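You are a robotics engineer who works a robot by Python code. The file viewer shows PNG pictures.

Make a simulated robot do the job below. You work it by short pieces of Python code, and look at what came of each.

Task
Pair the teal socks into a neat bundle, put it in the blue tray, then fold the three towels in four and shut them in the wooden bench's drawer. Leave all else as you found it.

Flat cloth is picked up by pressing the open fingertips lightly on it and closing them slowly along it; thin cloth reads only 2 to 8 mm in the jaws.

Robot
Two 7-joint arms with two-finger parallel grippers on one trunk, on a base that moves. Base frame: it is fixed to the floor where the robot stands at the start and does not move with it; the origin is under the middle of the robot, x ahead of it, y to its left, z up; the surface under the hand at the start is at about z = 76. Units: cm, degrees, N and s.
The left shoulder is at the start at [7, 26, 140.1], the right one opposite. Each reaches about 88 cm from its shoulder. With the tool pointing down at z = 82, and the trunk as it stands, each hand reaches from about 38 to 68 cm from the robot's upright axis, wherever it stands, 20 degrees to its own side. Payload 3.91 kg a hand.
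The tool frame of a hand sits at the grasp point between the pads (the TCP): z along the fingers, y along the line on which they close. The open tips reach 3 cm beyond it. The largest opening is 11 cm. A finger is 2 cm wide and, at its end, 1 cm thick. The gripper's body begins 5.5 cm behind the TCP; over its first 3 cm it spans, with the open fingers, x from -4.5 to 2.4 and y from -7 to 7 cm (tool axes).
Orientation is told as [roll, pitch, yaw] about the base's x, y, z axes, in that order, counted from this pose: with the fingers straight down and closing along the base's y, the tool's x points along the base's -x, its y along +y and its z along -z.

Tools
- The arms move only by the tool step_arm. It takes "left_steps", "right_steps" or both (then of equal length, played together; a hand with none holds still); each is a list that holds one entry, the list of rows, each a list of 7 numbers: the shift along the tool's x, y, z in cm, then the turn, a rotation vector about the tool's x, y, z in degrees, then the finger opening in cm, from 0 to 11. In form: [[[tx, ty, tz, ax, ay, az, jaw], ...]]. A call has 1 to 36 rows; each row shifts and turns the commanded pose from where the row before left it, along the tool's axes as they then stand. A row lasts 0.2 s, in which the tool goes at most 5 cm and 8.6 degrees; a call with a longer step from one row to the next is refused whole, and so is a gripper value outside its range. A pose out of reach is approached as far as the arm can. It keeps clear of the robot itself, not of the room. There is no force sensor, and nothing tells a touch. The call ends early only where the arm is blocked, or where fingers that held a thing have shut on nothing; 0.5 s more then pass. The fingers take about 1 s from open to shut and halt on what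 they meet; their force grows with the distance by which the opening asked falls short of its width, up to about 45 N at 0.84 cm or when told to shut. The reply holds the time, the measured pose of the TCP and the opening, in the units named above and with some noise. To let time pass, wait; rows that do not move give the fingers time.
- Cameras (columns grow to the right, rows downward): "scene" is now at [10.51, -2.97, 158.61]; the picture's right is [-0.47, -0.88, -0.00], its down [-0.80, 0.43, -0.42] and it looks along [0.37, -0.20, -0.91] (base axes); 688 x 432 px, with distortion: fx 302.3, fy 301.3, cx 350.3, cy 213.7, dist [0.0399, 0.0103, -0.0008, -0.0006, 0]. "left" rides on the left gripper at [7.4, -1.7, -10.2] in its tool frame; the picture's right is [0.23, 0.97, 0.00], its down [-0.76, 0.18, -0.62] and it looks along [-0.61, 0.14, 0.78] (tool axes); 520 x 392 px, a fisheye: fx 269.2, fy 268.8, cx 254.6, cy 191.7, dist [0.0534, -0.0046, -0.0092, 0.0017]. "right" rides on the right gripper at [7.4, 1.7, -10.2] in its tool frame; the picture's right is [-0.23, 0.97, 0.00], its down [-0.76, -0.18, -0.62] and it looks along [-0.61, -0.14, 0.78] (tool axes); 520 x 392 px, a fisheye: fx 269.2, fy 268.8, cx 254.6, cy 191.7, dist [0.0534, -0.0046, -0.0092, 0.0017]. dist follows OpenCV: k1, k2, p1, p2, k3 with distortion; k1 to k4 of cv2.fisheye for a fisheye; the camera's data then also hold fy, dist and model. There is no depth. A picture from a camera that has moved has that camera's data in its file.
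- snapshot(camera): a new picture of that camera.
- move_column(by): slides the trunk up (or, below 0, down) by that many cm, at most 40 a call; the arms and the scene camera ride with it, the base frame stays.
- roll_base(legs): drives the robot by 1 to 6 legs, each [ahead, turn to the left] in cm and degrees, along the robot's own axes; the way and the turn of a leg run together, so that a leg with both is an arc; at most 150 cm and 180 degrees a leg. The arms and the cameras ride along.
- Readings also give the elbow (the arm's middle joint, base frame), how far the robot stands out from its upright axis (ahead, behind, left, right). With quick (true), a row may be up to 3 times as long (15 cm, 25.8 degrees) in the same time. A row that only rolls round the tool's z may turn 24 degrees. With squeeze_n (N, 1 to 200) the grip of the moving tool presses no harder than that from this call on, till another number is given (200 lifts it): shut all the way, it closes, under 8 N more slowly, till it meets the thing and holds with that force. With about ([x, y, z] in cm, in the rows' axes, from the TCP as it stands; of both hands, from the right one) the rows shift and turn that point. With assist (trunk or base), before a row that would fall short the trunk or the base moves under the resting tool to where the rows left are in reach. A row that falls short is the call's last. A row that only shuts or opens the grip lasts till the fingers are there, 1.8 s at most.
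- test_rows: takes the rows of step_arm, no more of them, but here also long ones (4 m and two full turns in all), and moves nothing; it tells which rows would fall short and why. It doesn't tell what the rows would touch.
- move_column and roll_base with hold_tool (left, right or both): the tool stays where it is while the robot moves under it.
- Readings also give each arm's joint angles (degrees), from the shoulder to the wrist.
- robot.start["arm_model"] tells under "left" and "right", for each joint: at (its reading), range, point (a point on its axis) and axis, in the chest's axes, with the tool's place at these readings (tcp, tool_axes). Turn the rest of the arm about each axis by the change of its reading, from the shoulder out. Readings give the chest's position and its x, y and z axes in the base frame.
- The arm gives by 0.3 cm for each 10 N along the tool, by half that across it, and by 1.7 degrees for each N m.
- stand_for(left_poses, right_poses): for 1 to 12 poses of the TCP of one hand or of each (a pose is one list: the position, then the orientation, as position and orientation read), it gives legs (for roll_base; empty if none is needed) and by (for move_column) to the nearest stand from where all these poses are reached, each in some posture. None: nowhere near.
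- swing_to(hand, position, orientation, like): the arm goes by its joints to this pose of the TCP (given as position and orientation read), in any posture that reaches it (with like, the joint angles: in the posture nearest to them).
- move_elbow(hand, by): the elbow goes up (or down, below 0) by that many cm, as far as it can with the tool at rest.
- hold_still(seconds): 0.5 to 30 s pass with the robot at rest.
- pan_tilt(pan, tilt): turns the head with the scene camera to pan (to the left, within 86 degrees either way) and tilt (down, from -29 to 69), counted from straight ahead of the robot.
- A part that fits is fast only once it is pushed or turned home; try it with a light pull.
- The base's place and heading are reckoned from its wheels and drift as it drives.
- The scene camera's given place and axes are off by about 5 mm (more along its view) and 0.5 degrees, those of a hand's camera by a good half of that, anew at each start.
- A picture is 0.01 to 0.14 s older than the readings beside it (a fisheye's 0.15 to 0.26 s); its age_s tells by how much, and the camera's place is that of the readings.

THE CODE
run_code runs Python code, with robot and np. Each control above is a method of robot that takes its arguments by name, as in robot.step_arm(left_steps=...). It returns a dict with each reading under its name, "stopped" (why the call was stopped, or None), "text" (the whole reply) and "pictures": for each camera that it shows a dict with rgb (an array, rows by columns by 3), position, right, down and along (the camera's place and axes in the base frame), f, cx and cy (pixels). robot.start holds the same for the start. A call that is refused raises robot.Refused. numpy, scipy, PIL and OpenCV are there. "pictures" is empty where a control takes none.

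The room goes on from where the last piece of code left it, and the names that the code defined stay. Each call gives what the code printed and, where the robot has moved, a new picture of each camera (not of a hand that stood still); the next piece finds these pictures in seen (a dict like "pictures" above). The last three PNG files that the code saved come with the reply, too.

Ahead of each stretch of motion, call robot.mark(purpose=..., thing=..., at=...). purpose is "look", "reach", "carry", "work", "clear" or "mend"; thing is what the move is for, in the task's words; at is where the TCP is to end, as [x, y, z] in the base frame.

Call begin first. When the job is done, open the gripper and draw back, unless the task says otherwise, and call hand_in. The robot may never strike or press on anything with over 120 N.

Request:
begin()

```text
The code runs in /workdir/runs/start0.
t: 0.0
left_position: [31.44, -3.6, 90.47]
left_orientation: [0.0, 0.0, 0.0]
left_width: 11.0
left_joint angles: [3.6, -6.7, -47.4, 100.3, -6.1, -107.9, 53.5]
left_elbow: [11.5, 19.3, 103.0]
right_position: [34.38, -46.26, 88.69]
right_orientation: [0.0, 0.0, 0.0]
right_width: 11.0
right_joint angles: [-0.2, 1.0, 34.8, 105.3, 3.4, -105.8, -38.1]
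right_elbow: [9.4, -28.5, 102.3]
trunk travel left (down, up): [-91.1, 2.9]
robot x, y, heading: [-0.19, 0.06, 0.1]
stands out: [40.0, 28.0, 32.0, 53.0]
chest position: [0.01, -0.02, 140.07]
chest axes: [[1.0, 0.0, -0.0001], [0.0, 1.0, 0.0002], [0.0001, -0.0002, 1.0]]
head pan, tilt: [-28.2, 64.9]
at 0 s; pictures: scene, right, left
```

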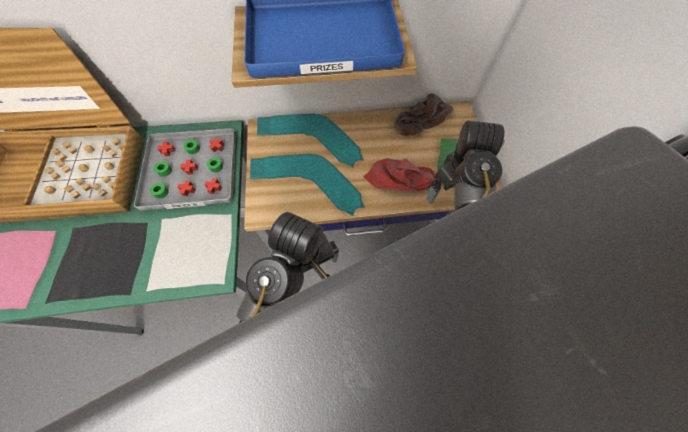

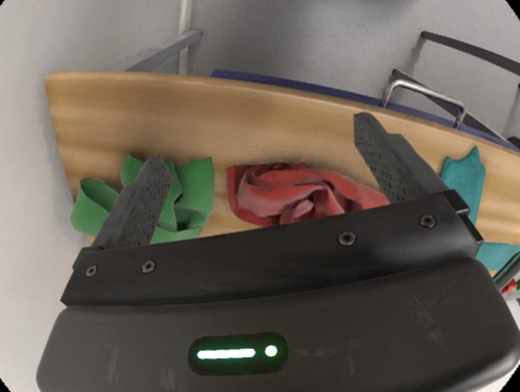

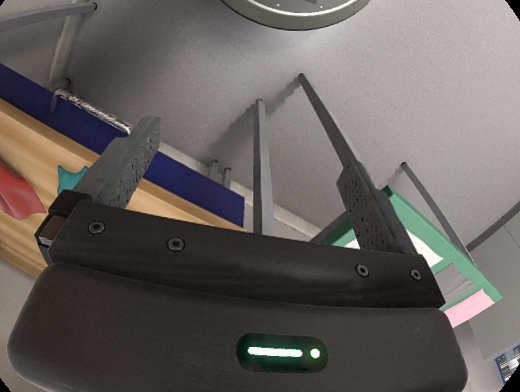

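```python
import json, os
from PIL import Image
s=robot.start
for k,v in s.items():
    if k=='pictures':
        for c,p in v.items():
            print(c,{kk:(vv if kk!='rgb' else vv.shape) for kk,vv in p.items()})
    else: print(k,':',v)
print([m for m in dir(robot) if not m.startswith('_')])
im=Image.fromarray(s['pictures']['scene']['rgb']); im.resize((im.width*2,im.height*2),Image.LANCZOS).save('s0.png')
```

```text
stopped : None
text : t: 0.0
left_position: [31.44, -3.6, 90.47]
left_orientation: [0.0, 0.0, 0.0]
left_width: 11.0
left_joint angles: [3.6, -6.7, -47.4, 100.3, -6.1, -107.9, 53.5]
left_elbow: [11.5, 19.3, 103.0]
right_position: [34.38, -46.26, 88.69]
right_orientation: [0.0, 0.0, 0.0]
right_width: 11.0
right_joint angles: [-0.2, 1.0, 34.8, 105.3, 3.4, -105.8, -38.1]
right_elbow: [9.4, -28.5, 102.3]
trunk travel left (down, up): [-91.1, 2.9]
robot x, y, heading: [-0.19, 0.06, 0.1]
stands out: [40.0, 28.0, 32.0, 53.0]
chest position: [0.01, -0.02, 140.07]
chest axes: [[1.0, 0.0, -0.0001], [0.0, 1.0, 0.0002], [0.0001, -0.0002, 1.0]]
head pan, tilt: [-28.2, 64.9]
t : 0.0
left_position : [31.44, -3.6, 90.47]
left_orientation : [0.0, 0.0, 0.0]
left_width : 11.0
left_joint angles : [3.6, -6.7, -47.4, 100.3, -6.1, -107.9, 53.5]
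left_elbow : [11.5, 19.3, 103.0]
right_position : [34.38, -46.26, 88.69]
right_orientation : [0.0, 0.0, 0.0]
right_width : 11.0
right_joint angles : [-0.2, 1.0, 34.8, 105.3, 3.4, -105.8, -38.1]
right_elbow : [9.4, -28.5, 102.3]
trunk travel left (down, up) : [-91.1, 2.9]
robot x, y, heading : [-0.19, 0.06, 0.1]
stands out : [40.0, 28.0, 32.0, 53.0]
chest position : [0.01, -0.02, 140.07]
chest axes : [[1.0, 0.0, -0.0001], [0.0, 1.0, 0.0002], [0.0001, -0.0002, 1.0]]
head pan, tilt : [-28.2, 64.9]
scene {'position': array([ 10.51,  -2.97, 158.61]), 'right': array([-4.722e-01, -8.815e-01, -1.000e-04]), 'down': array([-0.798 ,  0.4275, -0.4247]), 'along': array([ 0.3744, -0.2005, -0.9053]), 'f': 302.3, 'cx': 350.3, 'cy': 213.7, 'fy': 301.3, 'dist': array([ 0.0399,  0.0103, -0.0008, -0.0006,  0.    ]), 'model': 'radial', 'age_s': 0.03, 'rgb': (432, 688, 3)}
right {'position': array([ 27.04, -44.58,  98.93]), 'right': array([ 2.262e-01,  9.741e-01, -6.000e-04]), 'down': array([ 0.7624, -0.1768,  0.6224]), 'along': array([ 0.6062, -0.1412, -0.7826]), 'f': 269.2, 'cx': 254.6, 'cy': 191.7, 'fy': 268.8, 'dist': array([ 0.0534, -0.0046, -0.0092,  0.0017]), 'model': 'fisheye', 'age_s': 0.227, 'rgb': (392, 520, 3)}
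left {'position': array([ 24.09,  -5.36, 100.69]), 'right': array([-0.2282,  0.9736, -0.    ]), 'down': array([0.7624, 0.1786, 0.622 ]), 'along': array([ 0.6056,  0.142 , -0.783 ]), 'f': 269.2, 'cx': 254.6, 'cy': 191.7, 'fy': 268.8, 'dist': array([ 0.0534, -0.0046, -0.0092,  0.0017]), 'model': 'fisheye', 'age_s': 0.244, 'rgb': (392, 520, 3)}
arm_model : {'left': {'at': [3.62, -6.74, -47.41, 100.35, -6.1, -107.88, 53.54], 'range': [[-66.0, 170.0], [-23.0, 147.0], [-147.0, 147.0], [2.0, 144.0], [-84.0, 84.0], [-115.0, 115.0], [-172.0, 172.0]], 'point': [[6.99, 18.8, 0.01], [6.99, 26.04, 0.0], [7.7, 24.7, -11.25], [11.44, 19.32, -37.1], [27.04, 2.36, -32.97], [31.43, -3.58, -30.59], [31.42, -3.58, -36.09]], 'axis': [[0.0, -1.0, 0.0002], [0.998, 0.0, 0.0633], [-0.0629, 0.1175, 0.9911], [-0.7398, -0.6721, 0.0327], [-0.1822, 0.2469, 0.9518], [-0.8044, -0.594, 0.0001], [0.0002, -0.0001, 1.0]], 'slides': [False, False, False, False, False, False, False], 'tcp': [31.42, -3.58, -49.59], 'tool_axes': [[-1.0, 0.0002, 0.0002], [0.0002, 1.0, 0.0001], [-0.0002, 0.0001, -1.0]]}, 'right': {'at': [-0.16, 1.03, 34.8, 105.32, 3.41, -105.8, -38.07], 'range': [[-66.0, 170.0], [-23.0, 147.0], [-147.0, 147.0], [2.0, 144.0], [-84.0, 84.0], [-115.0, 115.0], [-172.0, 172.0]], 'point': [[6.99, -18.76, 0.01], [6.99, -25.99, 0.01], [6.96, -26.2, -11.34], [9.43, -28.45, -37.8], [28.49, -41.63, -34.47], [34.36, -46.23, -32.36], [34.37, -46.23, -37.86]], 'axis': [[0.0, -1.0, 0.0002], [-1.0, 0.0, 0.0027], [-0.0027, -0.0181, -0.9998], [-0.5707, -0.821, 0.0164], [0.2144, -0.1682, -0.9622], [-0.6169, -0.7871, 0.0001], [0.0001, -0.0003, -1.0]], 'slides': [False, False, False, False, False, False, False], 'tcp': [34.37, -46.24, -51.36], 'tool_axes': [[-1.0, 0.0003, -0.0001], [0.0003, 1.0, -0.0003], [0.0001, -0.0003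, -1.0]]}}
['Refused', 'start']
at 0 s; pictures: s0.png
```

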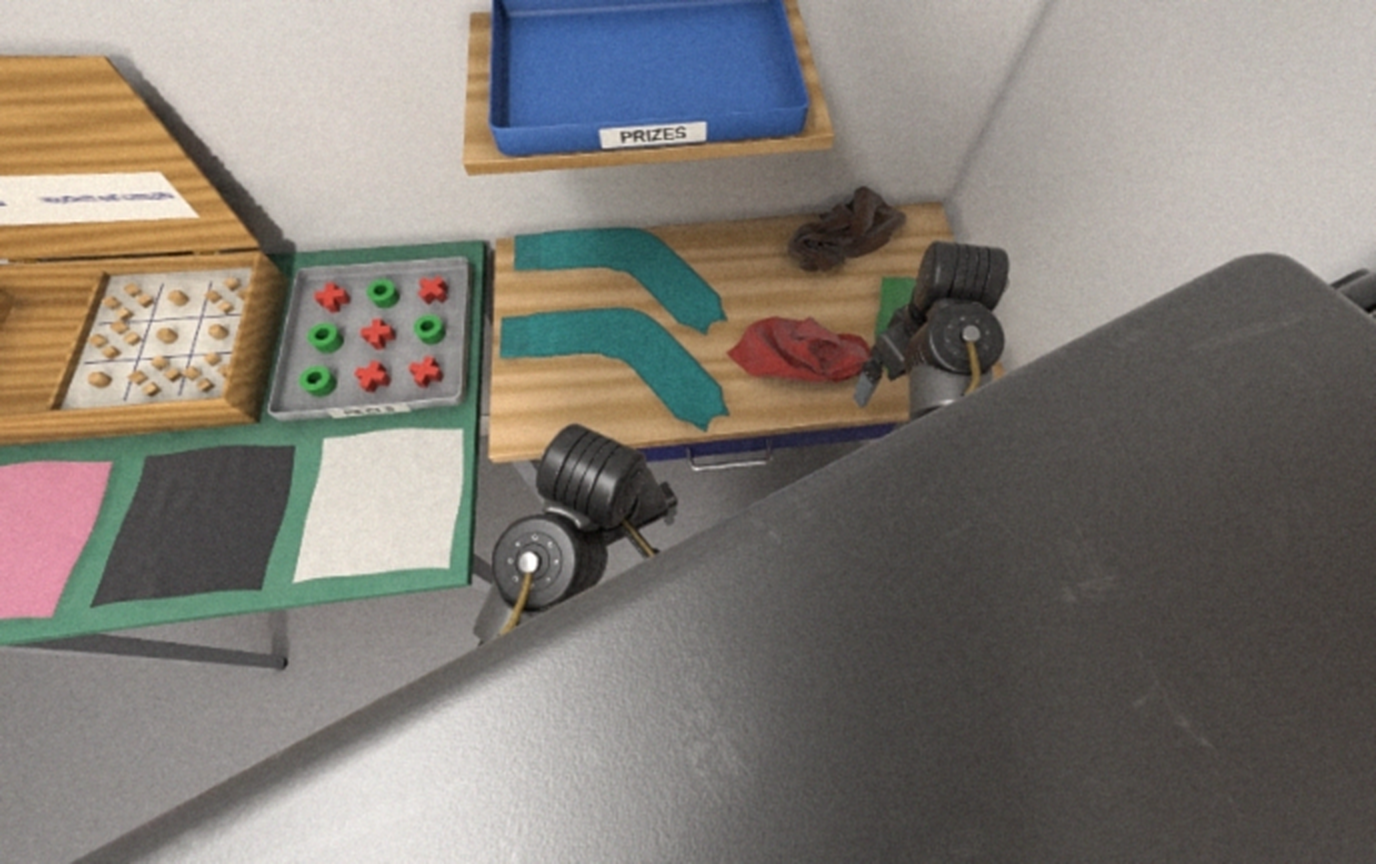

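```python
import cv2, numpy as np
from PIL import Image, ImageDraw
from scipy.spatial.transform import Rotation as Rot
np.set_printoptions(precision=2,suppress=True,linewidth=150)
def camR(p): return np.array([p['right'],p['down'],p['along']],float)
def Kof(p): return np.array([[p['f'],0,p['cx']],[0,p.get('fy',p['f']),p['cy']],[0,0,1.]])
def proj(p,P):
    P=np.atleast_2d(np.array(P,float)); Q=(P-np.array(p['position']))@camR(p).T
    d=np.array(p['dist'],float)
    if p['model']=='fisheye':
        r=np.hypot(Q[:,0],Q[:,1]); th=np.arctan2(r,Q[:,2]); t2=th*th
        thd=th*(1+d[0]*t2+d[1]*t2**2+d[2]*t2**3+d[3]*t2**4)
        sc=thd/np.maximum(r,1e-9); x=Q[:,0]*sc;y=Q[:,1]*sc
        bad=th>1.5
    else:
        z=np.maximum(Q[:,2],1e-6); a=Q[:,0]/z;b=Q[:,1]/z;r2=a*a+b*b
        k=1+d[0]*r2+d[1]*r2**2+d[4]*r2**3
        x=a*k+2*d[2]*a*b+d[3]*(r2+2*a*a); y=b*k+d[2]*(r2+2*b*b)+2*d[3]*a*b
        bad=(Q[:,2]<=0)|(r2>4)
    uv=np.c_[p['f']*x+p['cx'],p.get('fy',p['f'])*y+p['cy']]
    uv[bad]=-1e4
    return uv
def ray(p,uv):
    uv=np.atleast_2d(np.array(uv,float)).reshape(-1,1,2)
    if p['model']=='fisheye': n=cv2.fisheye.undistortPoints(uv,Kof(p),np.array(p['dist'],float))
    else: n=cv2.undistortPoints(uv,Kof(p),np.array(p['dist'],float))
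    n=n.reshape(-1,2); d=np.c_[n,np.ones(len(n))]@camR(p)
    return d/np.linalg.norm(d,axis=1,keepdims=True)
def onz(p,uv,z):
    d=ray(p,uv); o=np.array(p['position'],float); t=(z-o[2])/d[:,2]
    return o+d*t[:,None]
def tri(obs):
    A=np.zeros((3,3));b=np.zeros(3);L=[]
    for p,uv in obs:
        d=ray(p,uv)[0];o=np.array(p['position'],float);M=np.eye(3)-np.outer(d,d);A+=M;b+=M@o;L.append((M,o))
    X=np.linalg.solve(A,b); return X,[round(float(np.linalg.norm(M@(X-o))),2) for M,o in L]
def crop(p,box,sc,name,grid=20,gamma=1.0):
    rgb=p['rgb'] if isinstance(p,dict) else p
    if gamma!=1: rgb=(255*(rgb/255.)**gamma).astype(np.uint8)
    im=Image.fromarray(rgb).crop(box); im=im.resize((im.width*sc,im.height*sc),Image.BICUBIC); d=ImageDraw.Draw(im)
    if grid:
        for x in range((box[0]//grid+1)*grid,box[2],grid):
            X=(x-box[0]+.5)*sc; d.line([X,0,X,8],fill='yellow'); d.text((X+2,8),str(x),fill='yellow')
        for y in range((box[1]//grid+1)*grid,box[3],grid):
            Y=(y-box[1]+.5)*sc; d.line([0,Y,8,Y],fill='yellow'); d.text((10,Y-5),str(y),fill='yellow')
    im.save(name)
def fr(ang):
    a=np.radians(ang); return np.array([np.cos(a),np.sin(a),0]),np.array([-np.sin(a),np.cos(a),0])
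def ortho(p,z,ur,vr,name=None,ang=0,res=10,grid=5,gamma=1.0,marks=()):
    # u ahead (up in picture), v left
    U,V=fr(ang)
    us=ur[1]-(np.arange(int((ur[1]-ur[0])*res))+.5)/res; vs=vr[1]-(np.arange(int((vr[1]-vr[0])*res))+.5)/res
    uu,vv=np.meshgrid(us,vs,indexing='ij'); P=uu[...,None]*U+vv[...,None]*V; P[...,2]=z
    uv=proj(p,P.reshape(-1,3)).reshape(len(us),len(vs),2).astype(np.float32)
    out=cv2.remap(p['rgb'],uv[...,0],uv[...,1],cv2.INTER_CUBIC)
    if name:
        o2=out if gamma==1 else (255*(out/255.)**gamma).astype(np.uint8)
        im=Image.fromarray(o2).convert('RGBA'); ov=Image.new('RGBA',im.size,(0,0,0,0)); d=ImageDraw.Draw(ov)
        if grid:
            for u in np.arange(np.ceil(ur[0]/grid)*grid,ur[1],grid):
                Y=(ur[1]-u)*res; d.line([0,Y,im.width,Y],fill=(255,255,0,60)); d.text((2,Y-10),'%g'%u,fill=(255,255,0,255))
            for v in np.arange(np.ceil(vr[0]/grid)*grid,vr[1],grid):
                X=(vr[1]-v)*res; d.line([X,0,X,im.height],fill=(255,255,0,60)); d.text((X+2,2),'%g'%v,fill=(255,255,0,255))
        for (u,v) in marks:
            X=(vr[1]-v)*res;Y=(ur[1]-u)*res; d.ellipse([X-3,Y-3,X+3,Y+3],outline=(255,0,255,255))
        Image.alpha_composite(im,ov).convert('RGB').save(name)
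    return out
P0=robot.start['pictures']
ortho(P0['scene'],76,(0,110),(-75,80),'o0.png',ang=0,res=8,grid=10)
print(onz(P0['scene'],[[245,229],[248,120],[472,101],[430,211]],76))
crop(P0['right'],(0,0,520,392),2,'r0.png')
crop(P0['left'],(0,0,520,392),2,'l0.png')
```

```text
[[ 54.86   8.3   76.  ]
 [ 93.52  -6.89  76.  ]
 [ 63.61 -81.2   76.  ]
 [ 34.09 -42.94  76.  ]]
at 0 s; pictures: o0.png, r0.png, l0.png
```

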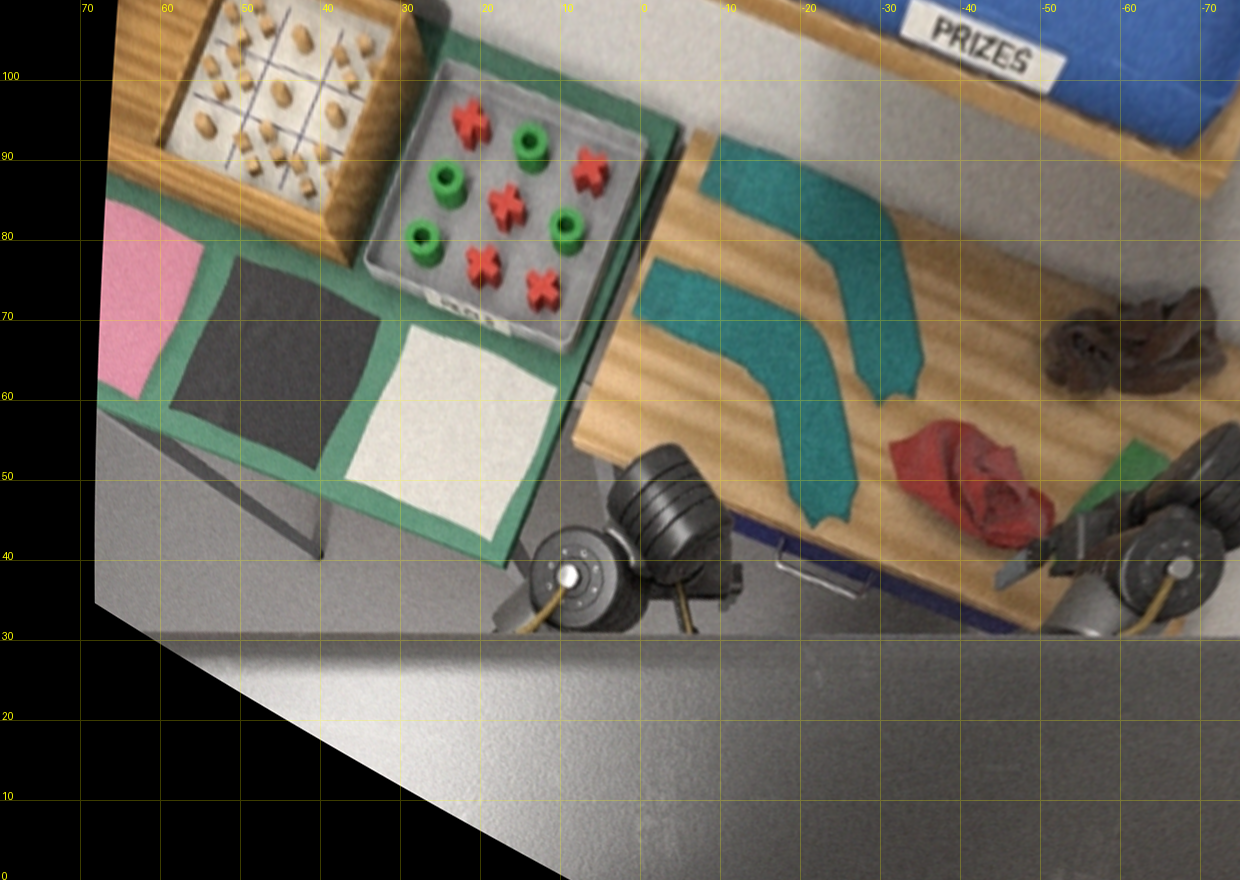

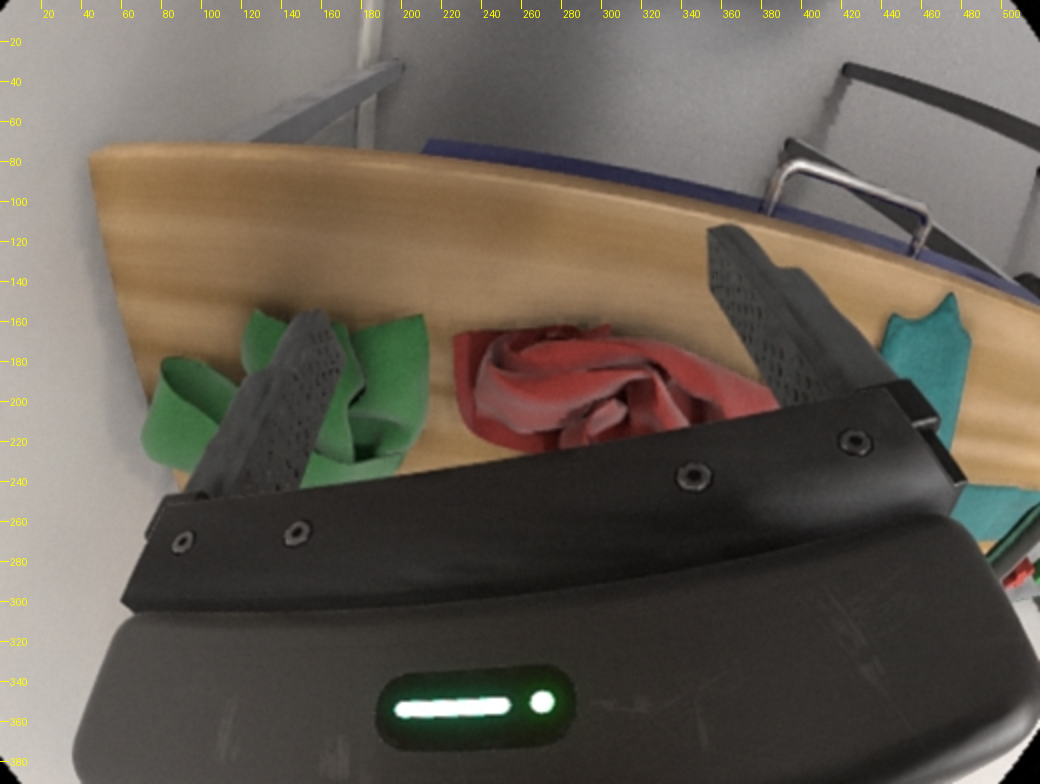

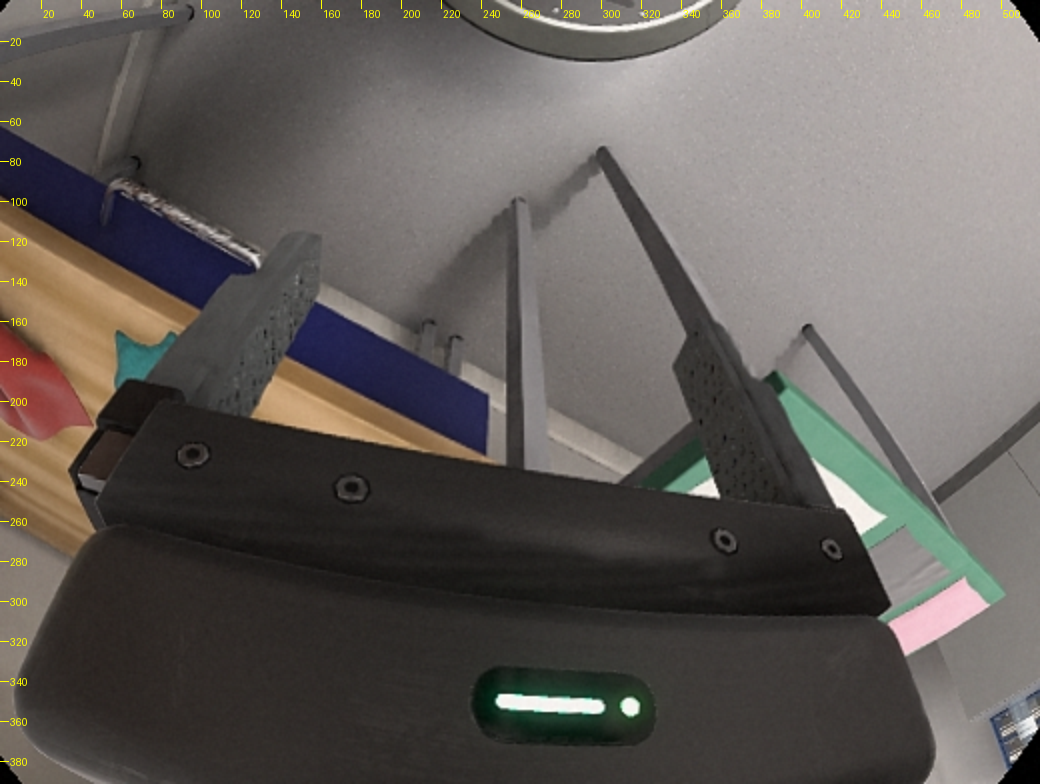

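```python
robot.mark(purpose="look",thing="three towels",at=[31.4,-3.6,90.5])
r=robot.pan_tilt(pan=22,tilt=48)
PA=r['pictures'].get('scene') or robot.snapshot(camera='scene')['pictures']['scene']
print(r['text'])
robot.mark(purpose="look",thing="blue tray",at=[31.4,-3.6,90.5])
r=robot.pan_tilt(pan=-22,tilt=45)
PB=r['pictures'].get('scene') or robot.snapshot(camera='scene')['pictures']['scene']
crop(PA,(0,0,688,432),2,'a.png',grid=40); crop(PB,(0,0,688,432),2,'b.png',grid=40)
```

```text
t: 1.6
left_position: [31.44, -3.6, 90.47]
left_orientation: [0.0, 0.0, 0.0]
left_width: 11.0
left_joint angles: [3.6, -6.7, -47.4, 100.3, -6.1, -107.9, 53.5]
left_elbow: [11.5, 19.3, 103.0]
right_position: [34.38, -46.26, 88.69]
right_orientation: [0.0, 0.0, 0.0]
right_width: 11.0
right_joint angles: [-0.2, 1.0, 34.8, 105.3, 3.4, -105.8, -38.1]
right_elbow: [9.4, -28.5, 102.3]
trunk travel left (down, up): [-91.1, 2.9]
robot x, y, heading: [-0.19, 0.06, 0.1]
stands out: [40.0, 28.0, 32.0, 53.0]
chest position: [0.01, -0.02, 140.07]
chest axes: [[1.0, 0.0, -0.0001], [0.0, 1.0, 0.0002], [0.0001, -0.0002, 1.0]]
head pan, tilt: [21.9, 48.0]
at 3 s; pictures: scene, a.png, b.png
```

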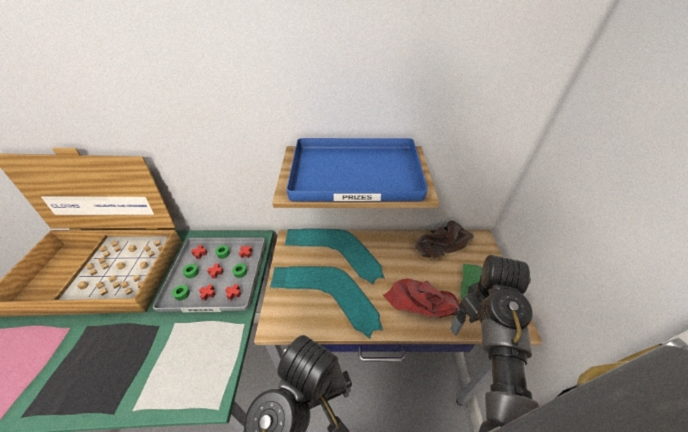

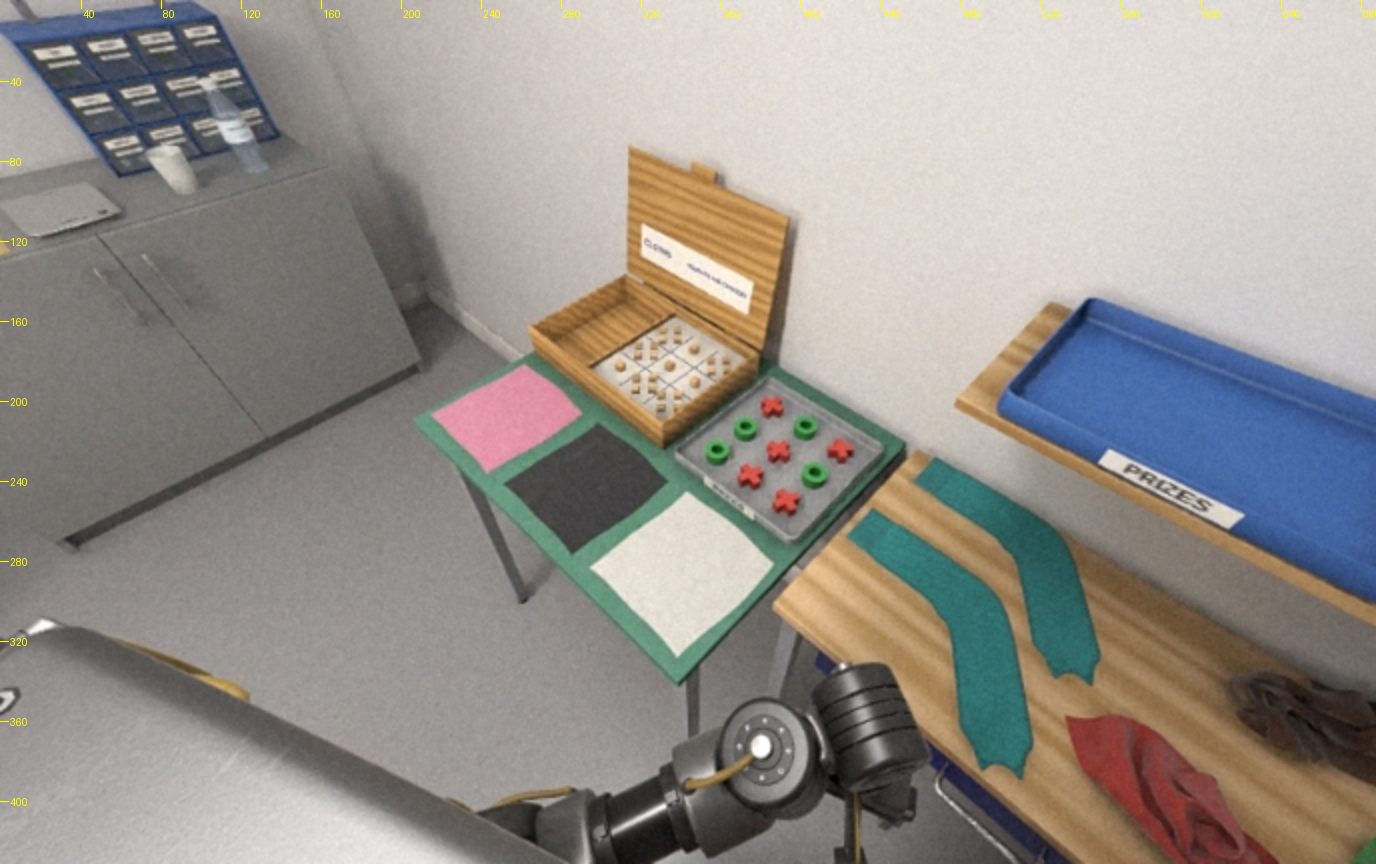

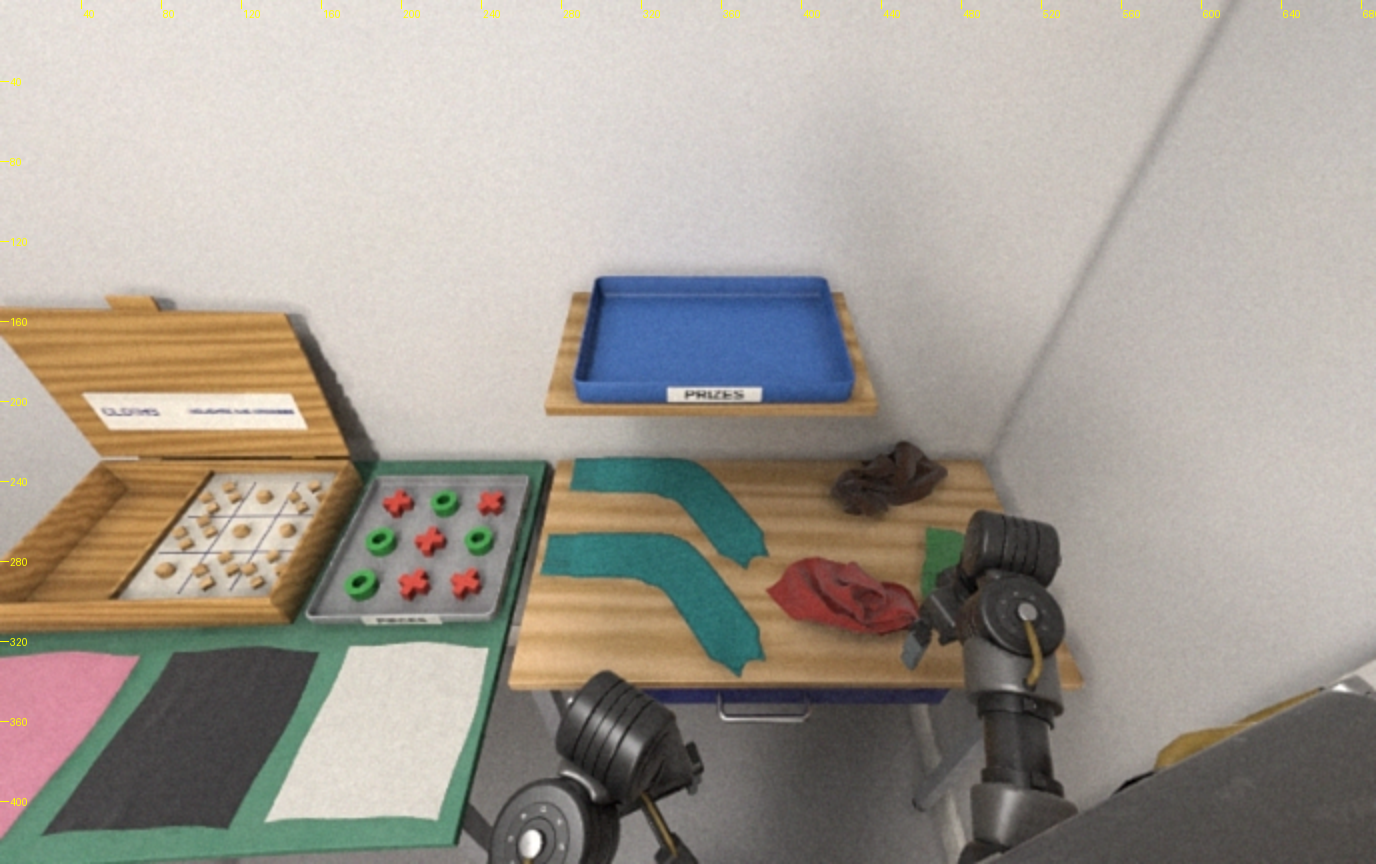

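```python
crop(PB,(240,120,560,380),4,'a.png',grid=10)
crop(P0['right'],(360,40,520,200),6,'b.png',grid=10)
crop(P0['left'],(0,60,280,260),4,'c.png',grid=10,gamma=0.8)
```

```text
at 3 s; pictures: a.png, b.png, c.png
```

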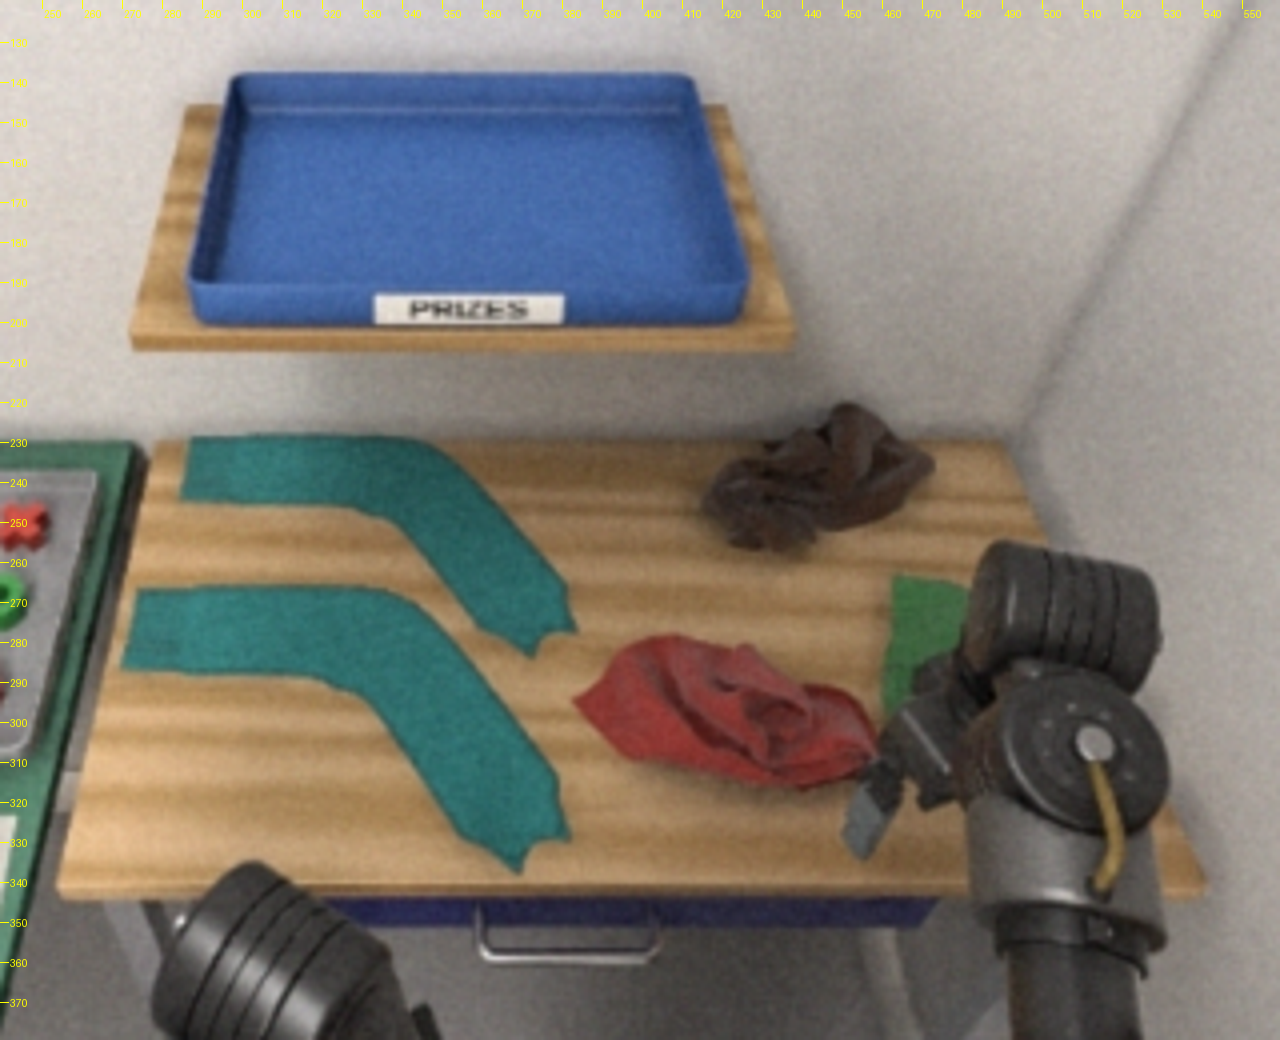

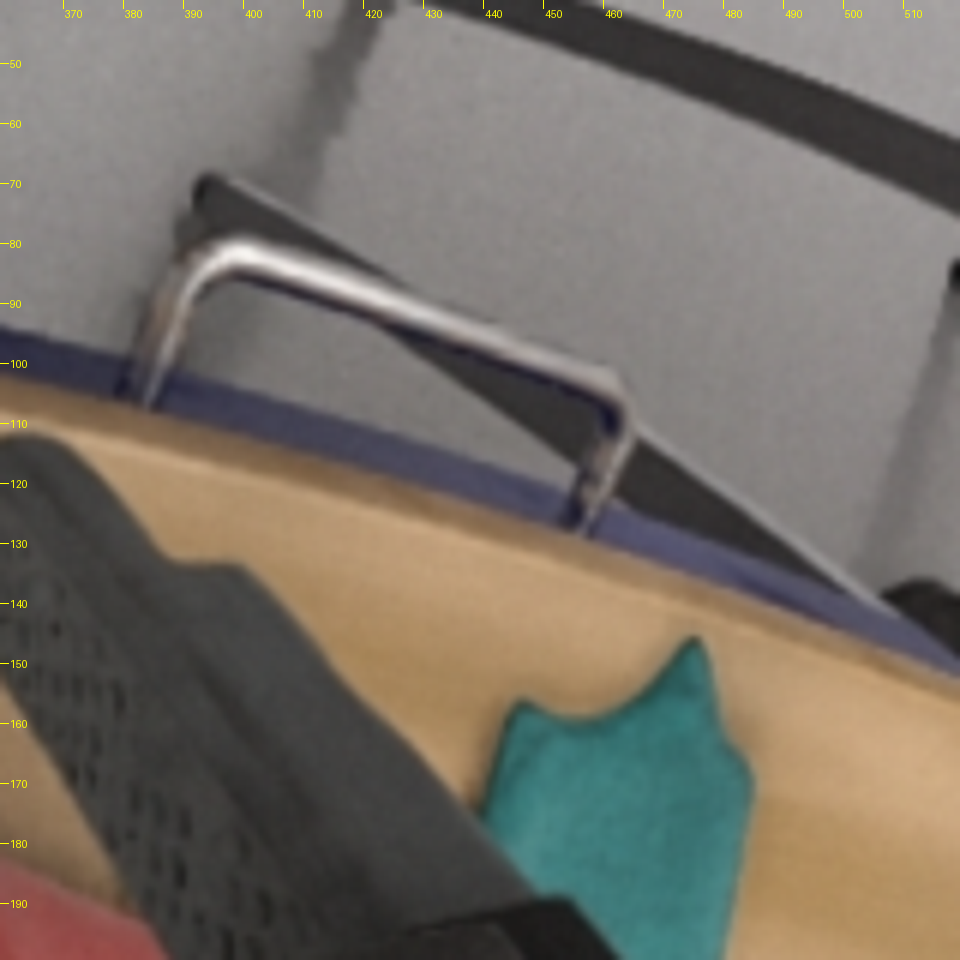

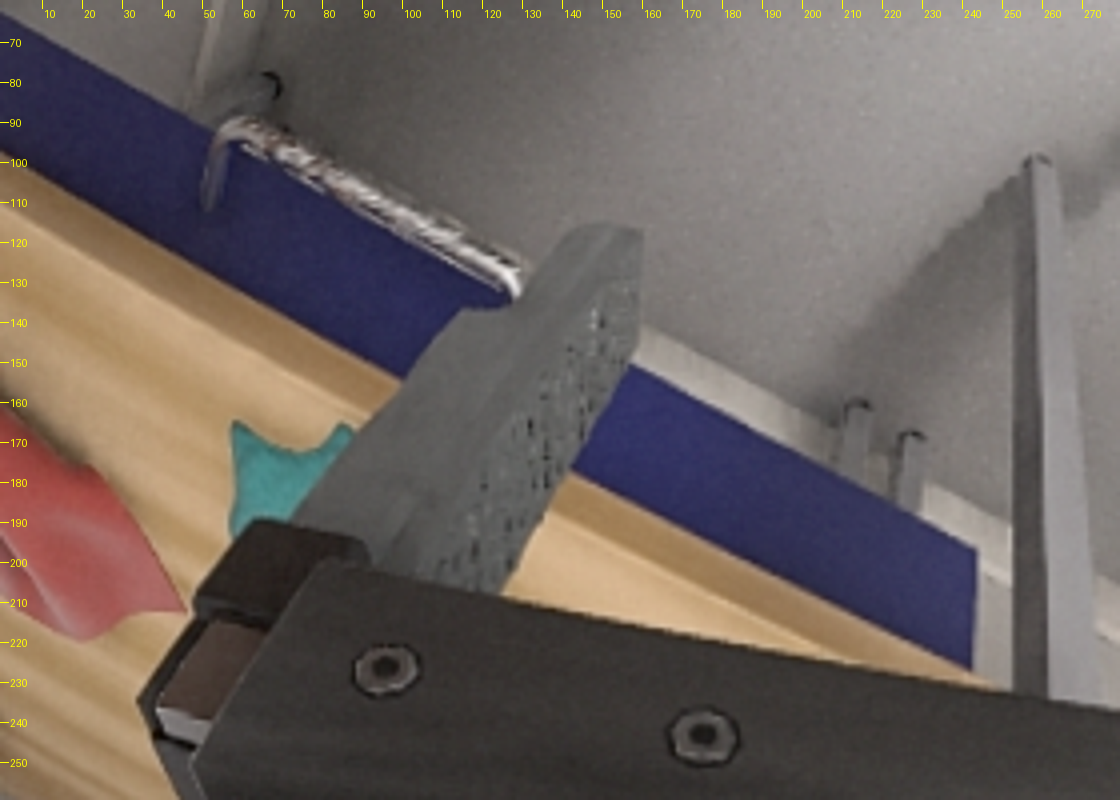

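```python
L0,R0,S0=P0['left'],P0['right'],P0['scene']
def T(n,obs):
    X,e=tri(obs); U,V=fr(ANG); print(n,X,'uv',round(X@U,2),round(X@V,2),e); return X
ANG=-22
T('toe1 LR',[(L0,(57.5,164.5)),(R0,(446,156))])
T('toe1',[(L0,(57.5,164.5)),(R0,(446,156)),(PB,(382,329.5))])
T('toe2 LR',[(L0,(85,165)),(R0,(475.3,145.3))])
T('toe2',[(L0,(85,165)),(R0,(475.3,145.3)),(PB,(369,337.5))])
T('bench FR',[(R0,(44,78.5)),(PB,(541,341))])
T('handle R',[(L0,(56,89)),(R0,(394,80.5)),(PB,(403,359))])
T('handle L',[(L0,(130,130)),(R0,(463,104)),(PB,(360,359))])
T('handle rootR',[(L0,(51,111)),(R0,(382,106)),(PB,(403,346))])
T('drawer BR',[(R0,(215,69)),(PB,(469,350.5))])
T('green FR',[(L0,(386.5,188)),(PA,(339,339.5))])
T('green FL',[(L0,(499,297)),(PA,(207,209))])
for n,uv in dict(BFL=(254,340.5),BBL=(278,229.5),BBR=(490.5,229.5),BFR=(541,341)).items():
    X=onz(PB,uv,76)[0];U,V=fr(ANG);print(n,X,X@U,X@V)
crop(L0,(320,140,520,340),5,'a.png',grid=10)
crop(PA,(190,160,420,360),5,'b.png',grid=10)
```

```text
toe1 LR [ 44.62 -26.29  76.  ] uv 51.22 -7.66 [0.02, 0.02]
toe1 [ 44.69 -26.11  75.91] uv 51.21 -7.47 [0.21, 0.1, 0.26]
toe2 LR [ 43.9  -21.97  75.95] uv 48.93 -3.93 [0.0, 0.0]
toe2 [ 43.99 -21.75  75.84] uv 48.93 -3.69 [0.26, 0.08, 0.31]
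bench FR [ 26.   -64.93  76.6 ] uv 48.43 -50.46 [0.27, 0.27]
handle R [ 37.44 -29.91  68.84] uv 45.92 -13.71 [0.28, 0.24, 0.4]
handle L [ 42.19 -18.43  68.37] uv 46.02 -1.29 [0.36, 0.13, 0.41]
handle rootR [ 40.75 -31.54  68.77] uv 49.6 -13.98 [0.19, 0.11, 0.26]
drawer BR [ 33.51 -51.39  63.39] uv 50.32 -35.1 [0.02, 0.02]
green FR [40.33 17.4  73.08] uv 30.87 31.24 [0.29, 0.29]
green FL [67.01 83.85 74.55] uv 30.72 102.85 [0.86, 0.86]
BFL [55.33  8.56 76.  ] 48.099340472032374 28.660711416137893
BBL [94.09 -6.52 76.  ] 89.68343357449493 29.203648273557278
BBR [ 64.21 -80.66  76.  ] 89.74746376179856 -50.73809176572816
BFR [ 25.91 -65.1   76.  ] 48.41083794526905 -50.65309155653278
at 3 s; pictures: a.png, b.png
```

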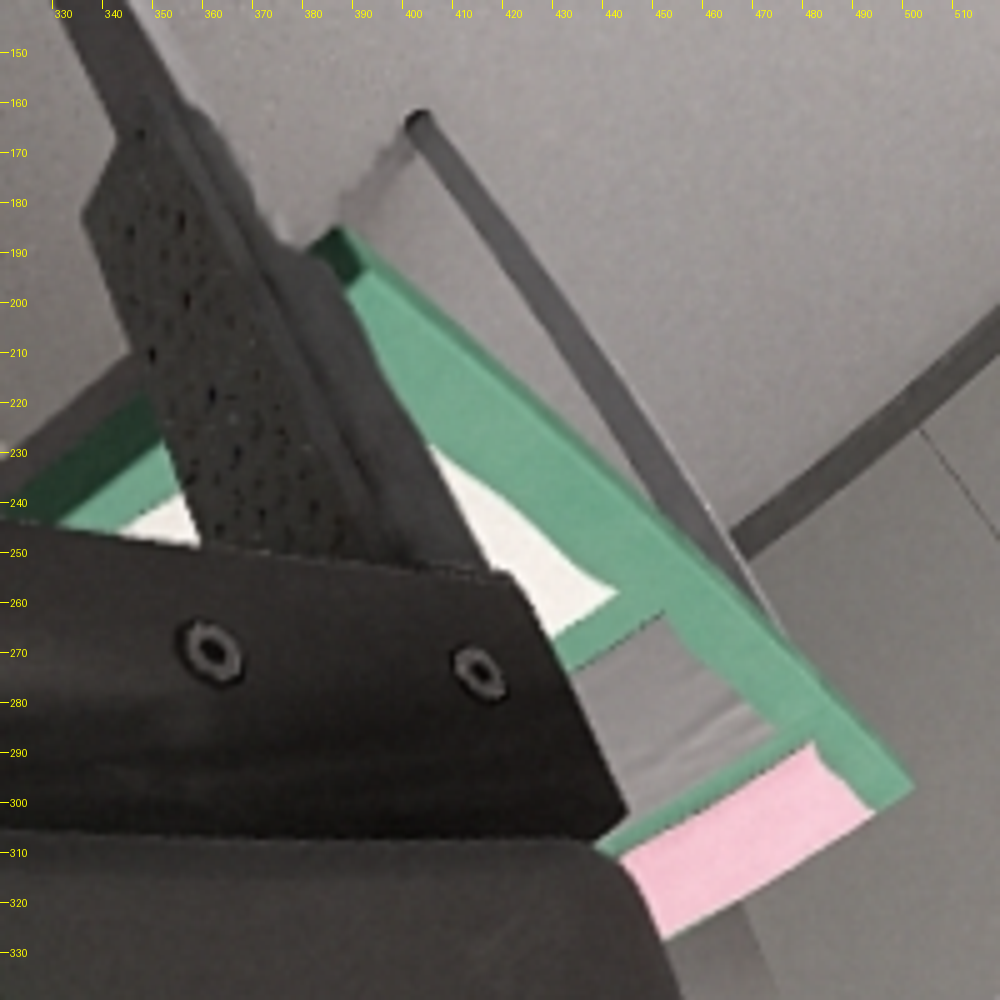

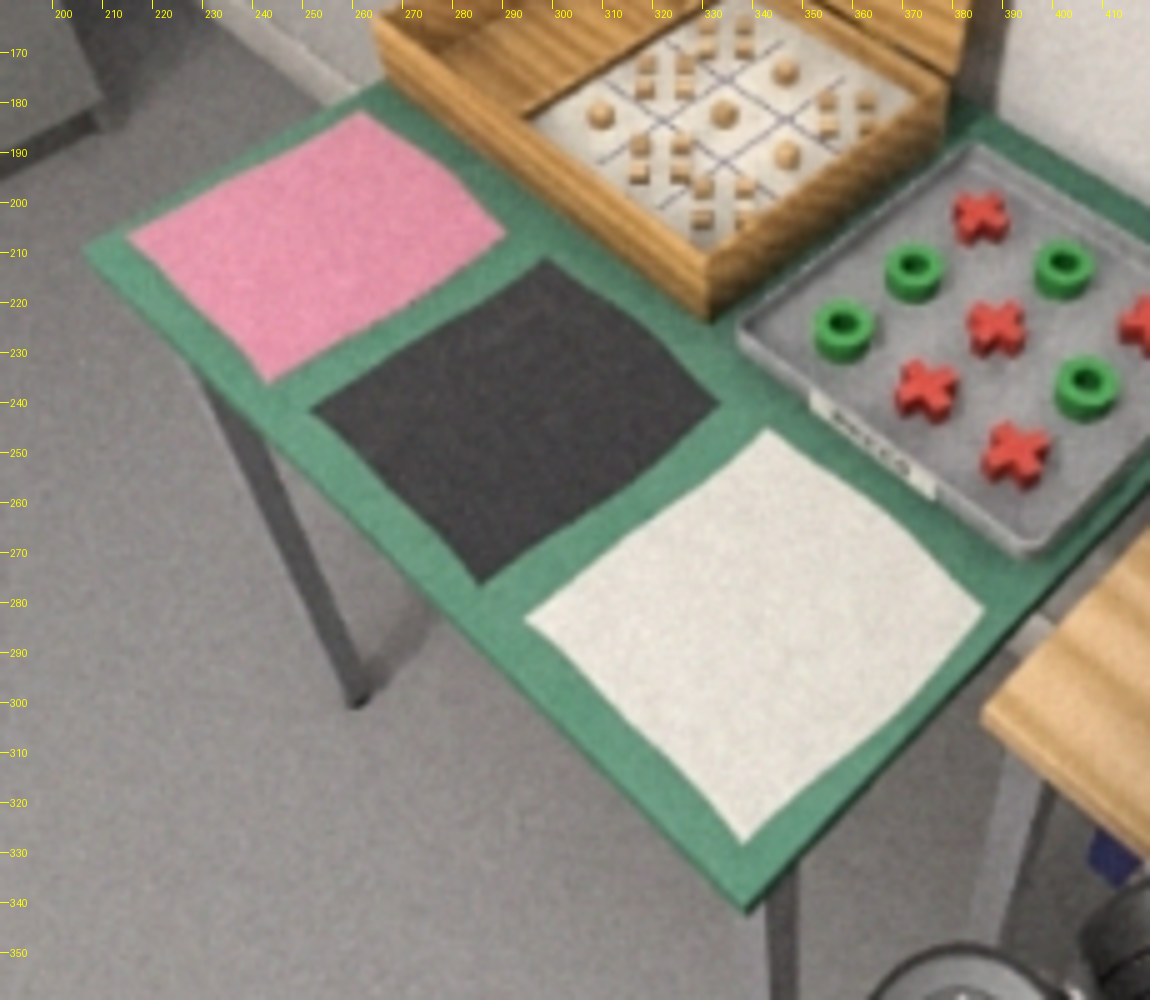

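```python
T('green FR',[(L0,(393.5,193.5)),(PA,(339.5,338.5))])
T('green FL',[(L0,(502,297)),(PA,(206,209.5))])
T('white FL',[(L0,(443.5,258)),(PA,(294,283.5))])
T('black FR',[(L0,(452.5,262)),(PA,(285.5,277))])
T('black FL',[(L0,(475.5,285)),(PA,(251,241.5))])
T('pink FR',[(L0,(482,287.5)),(PA,(243,236.5))])
T('pink FL',[(L0,(494.5,302)),(PA,(214.5,206.5))])
U,V=fr(ANG)
def uvz(X): X=np.array(X,float); return np.stack([X@U,X@V,X[...,2]],-1)
def onu(p,uv,u):
    d=ray(p,uv);o=np.array(p['position']);t=(u-o@U)/(d@U);return o+d*t[:,None]
for uw in (90,91,92):
    sb=uvz(onu(PB,[(286,145.5),(420.5,145.5)],uw)); print('shelf back',sb)
    print(' front',uvz(onz(PB,[(272,202.5),(438.5,202.5)],sb[0,2])))
    print(' tray bottom front',uvz(onz(PB,[(289,200.5),(424,200.5)],sb[0,2])))
print('cam',uvz(PB['position']))
ortho(PB,76,(40,95),(-30,35),'a.png',ang=ANG,res=18,grid=5)
ortho(PA,74,(25,95),(25,110),'b.png',ang=ANG,res=14,grid=5)
```

```text
green FR [39.76 17.08 75.28] uv 30.47 30.73 [0.11, 0.11]
green FL [65.95 83.25 75.42] uv 29.96 101.9 [0.69, 0.69]
white FL [50.16 36.72 75.68] uv 32.75 52.83 [0.51, 0.51]
black FR [51.13 40.38 75.67] uv 32.28 56.59 [0.45, 0.45]
black FL [59.24 58.8  75.35] uv 32.9 76.71 [0.54, 0.54]
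pink FR [59.87 62.41 75.73] uv 32.13 80.3 [0.55, 0.55]
pink FL [68.14 81.05 75.72] uv 32.82 100.67 [0.61, 0.61]
shelf back [[ 90.    20.72 112.47]
 [ 90.   -18.64 112.49]]
 front [[ 65.44  20.35 112.47]
 [ 65.46 -18.9  112.47]]
 tray bottom front [[ 66.15  16.46 112.47]
 [ 66.16 -15.62 112.47]]
shelf back [[ 91.    20.96 111.84]
 [ 91.   -18.9  111.85]]
 front [[ 66.12  20.59 111.84]
 [ 66.14 -19.17 111.84]]
 tray bottom front [[ 66.84  16.65 111.84]
 [ 66.85 -15.85 111.84]]
shelf back [[ 92.    21.21 111.21]
 [ 92.   -19.17 111.22]]
 front [[ 66.8   20.83 111.21]
 [ 66.82 -19.44 111.21]]
 tray bottom front [[ 67.53  16.84 111.21]
 [ 67.54 -16.07 111.21]]
cam [ 13.04   1.86 161.17]
at 3 s; pictures: a.png, b.png
```

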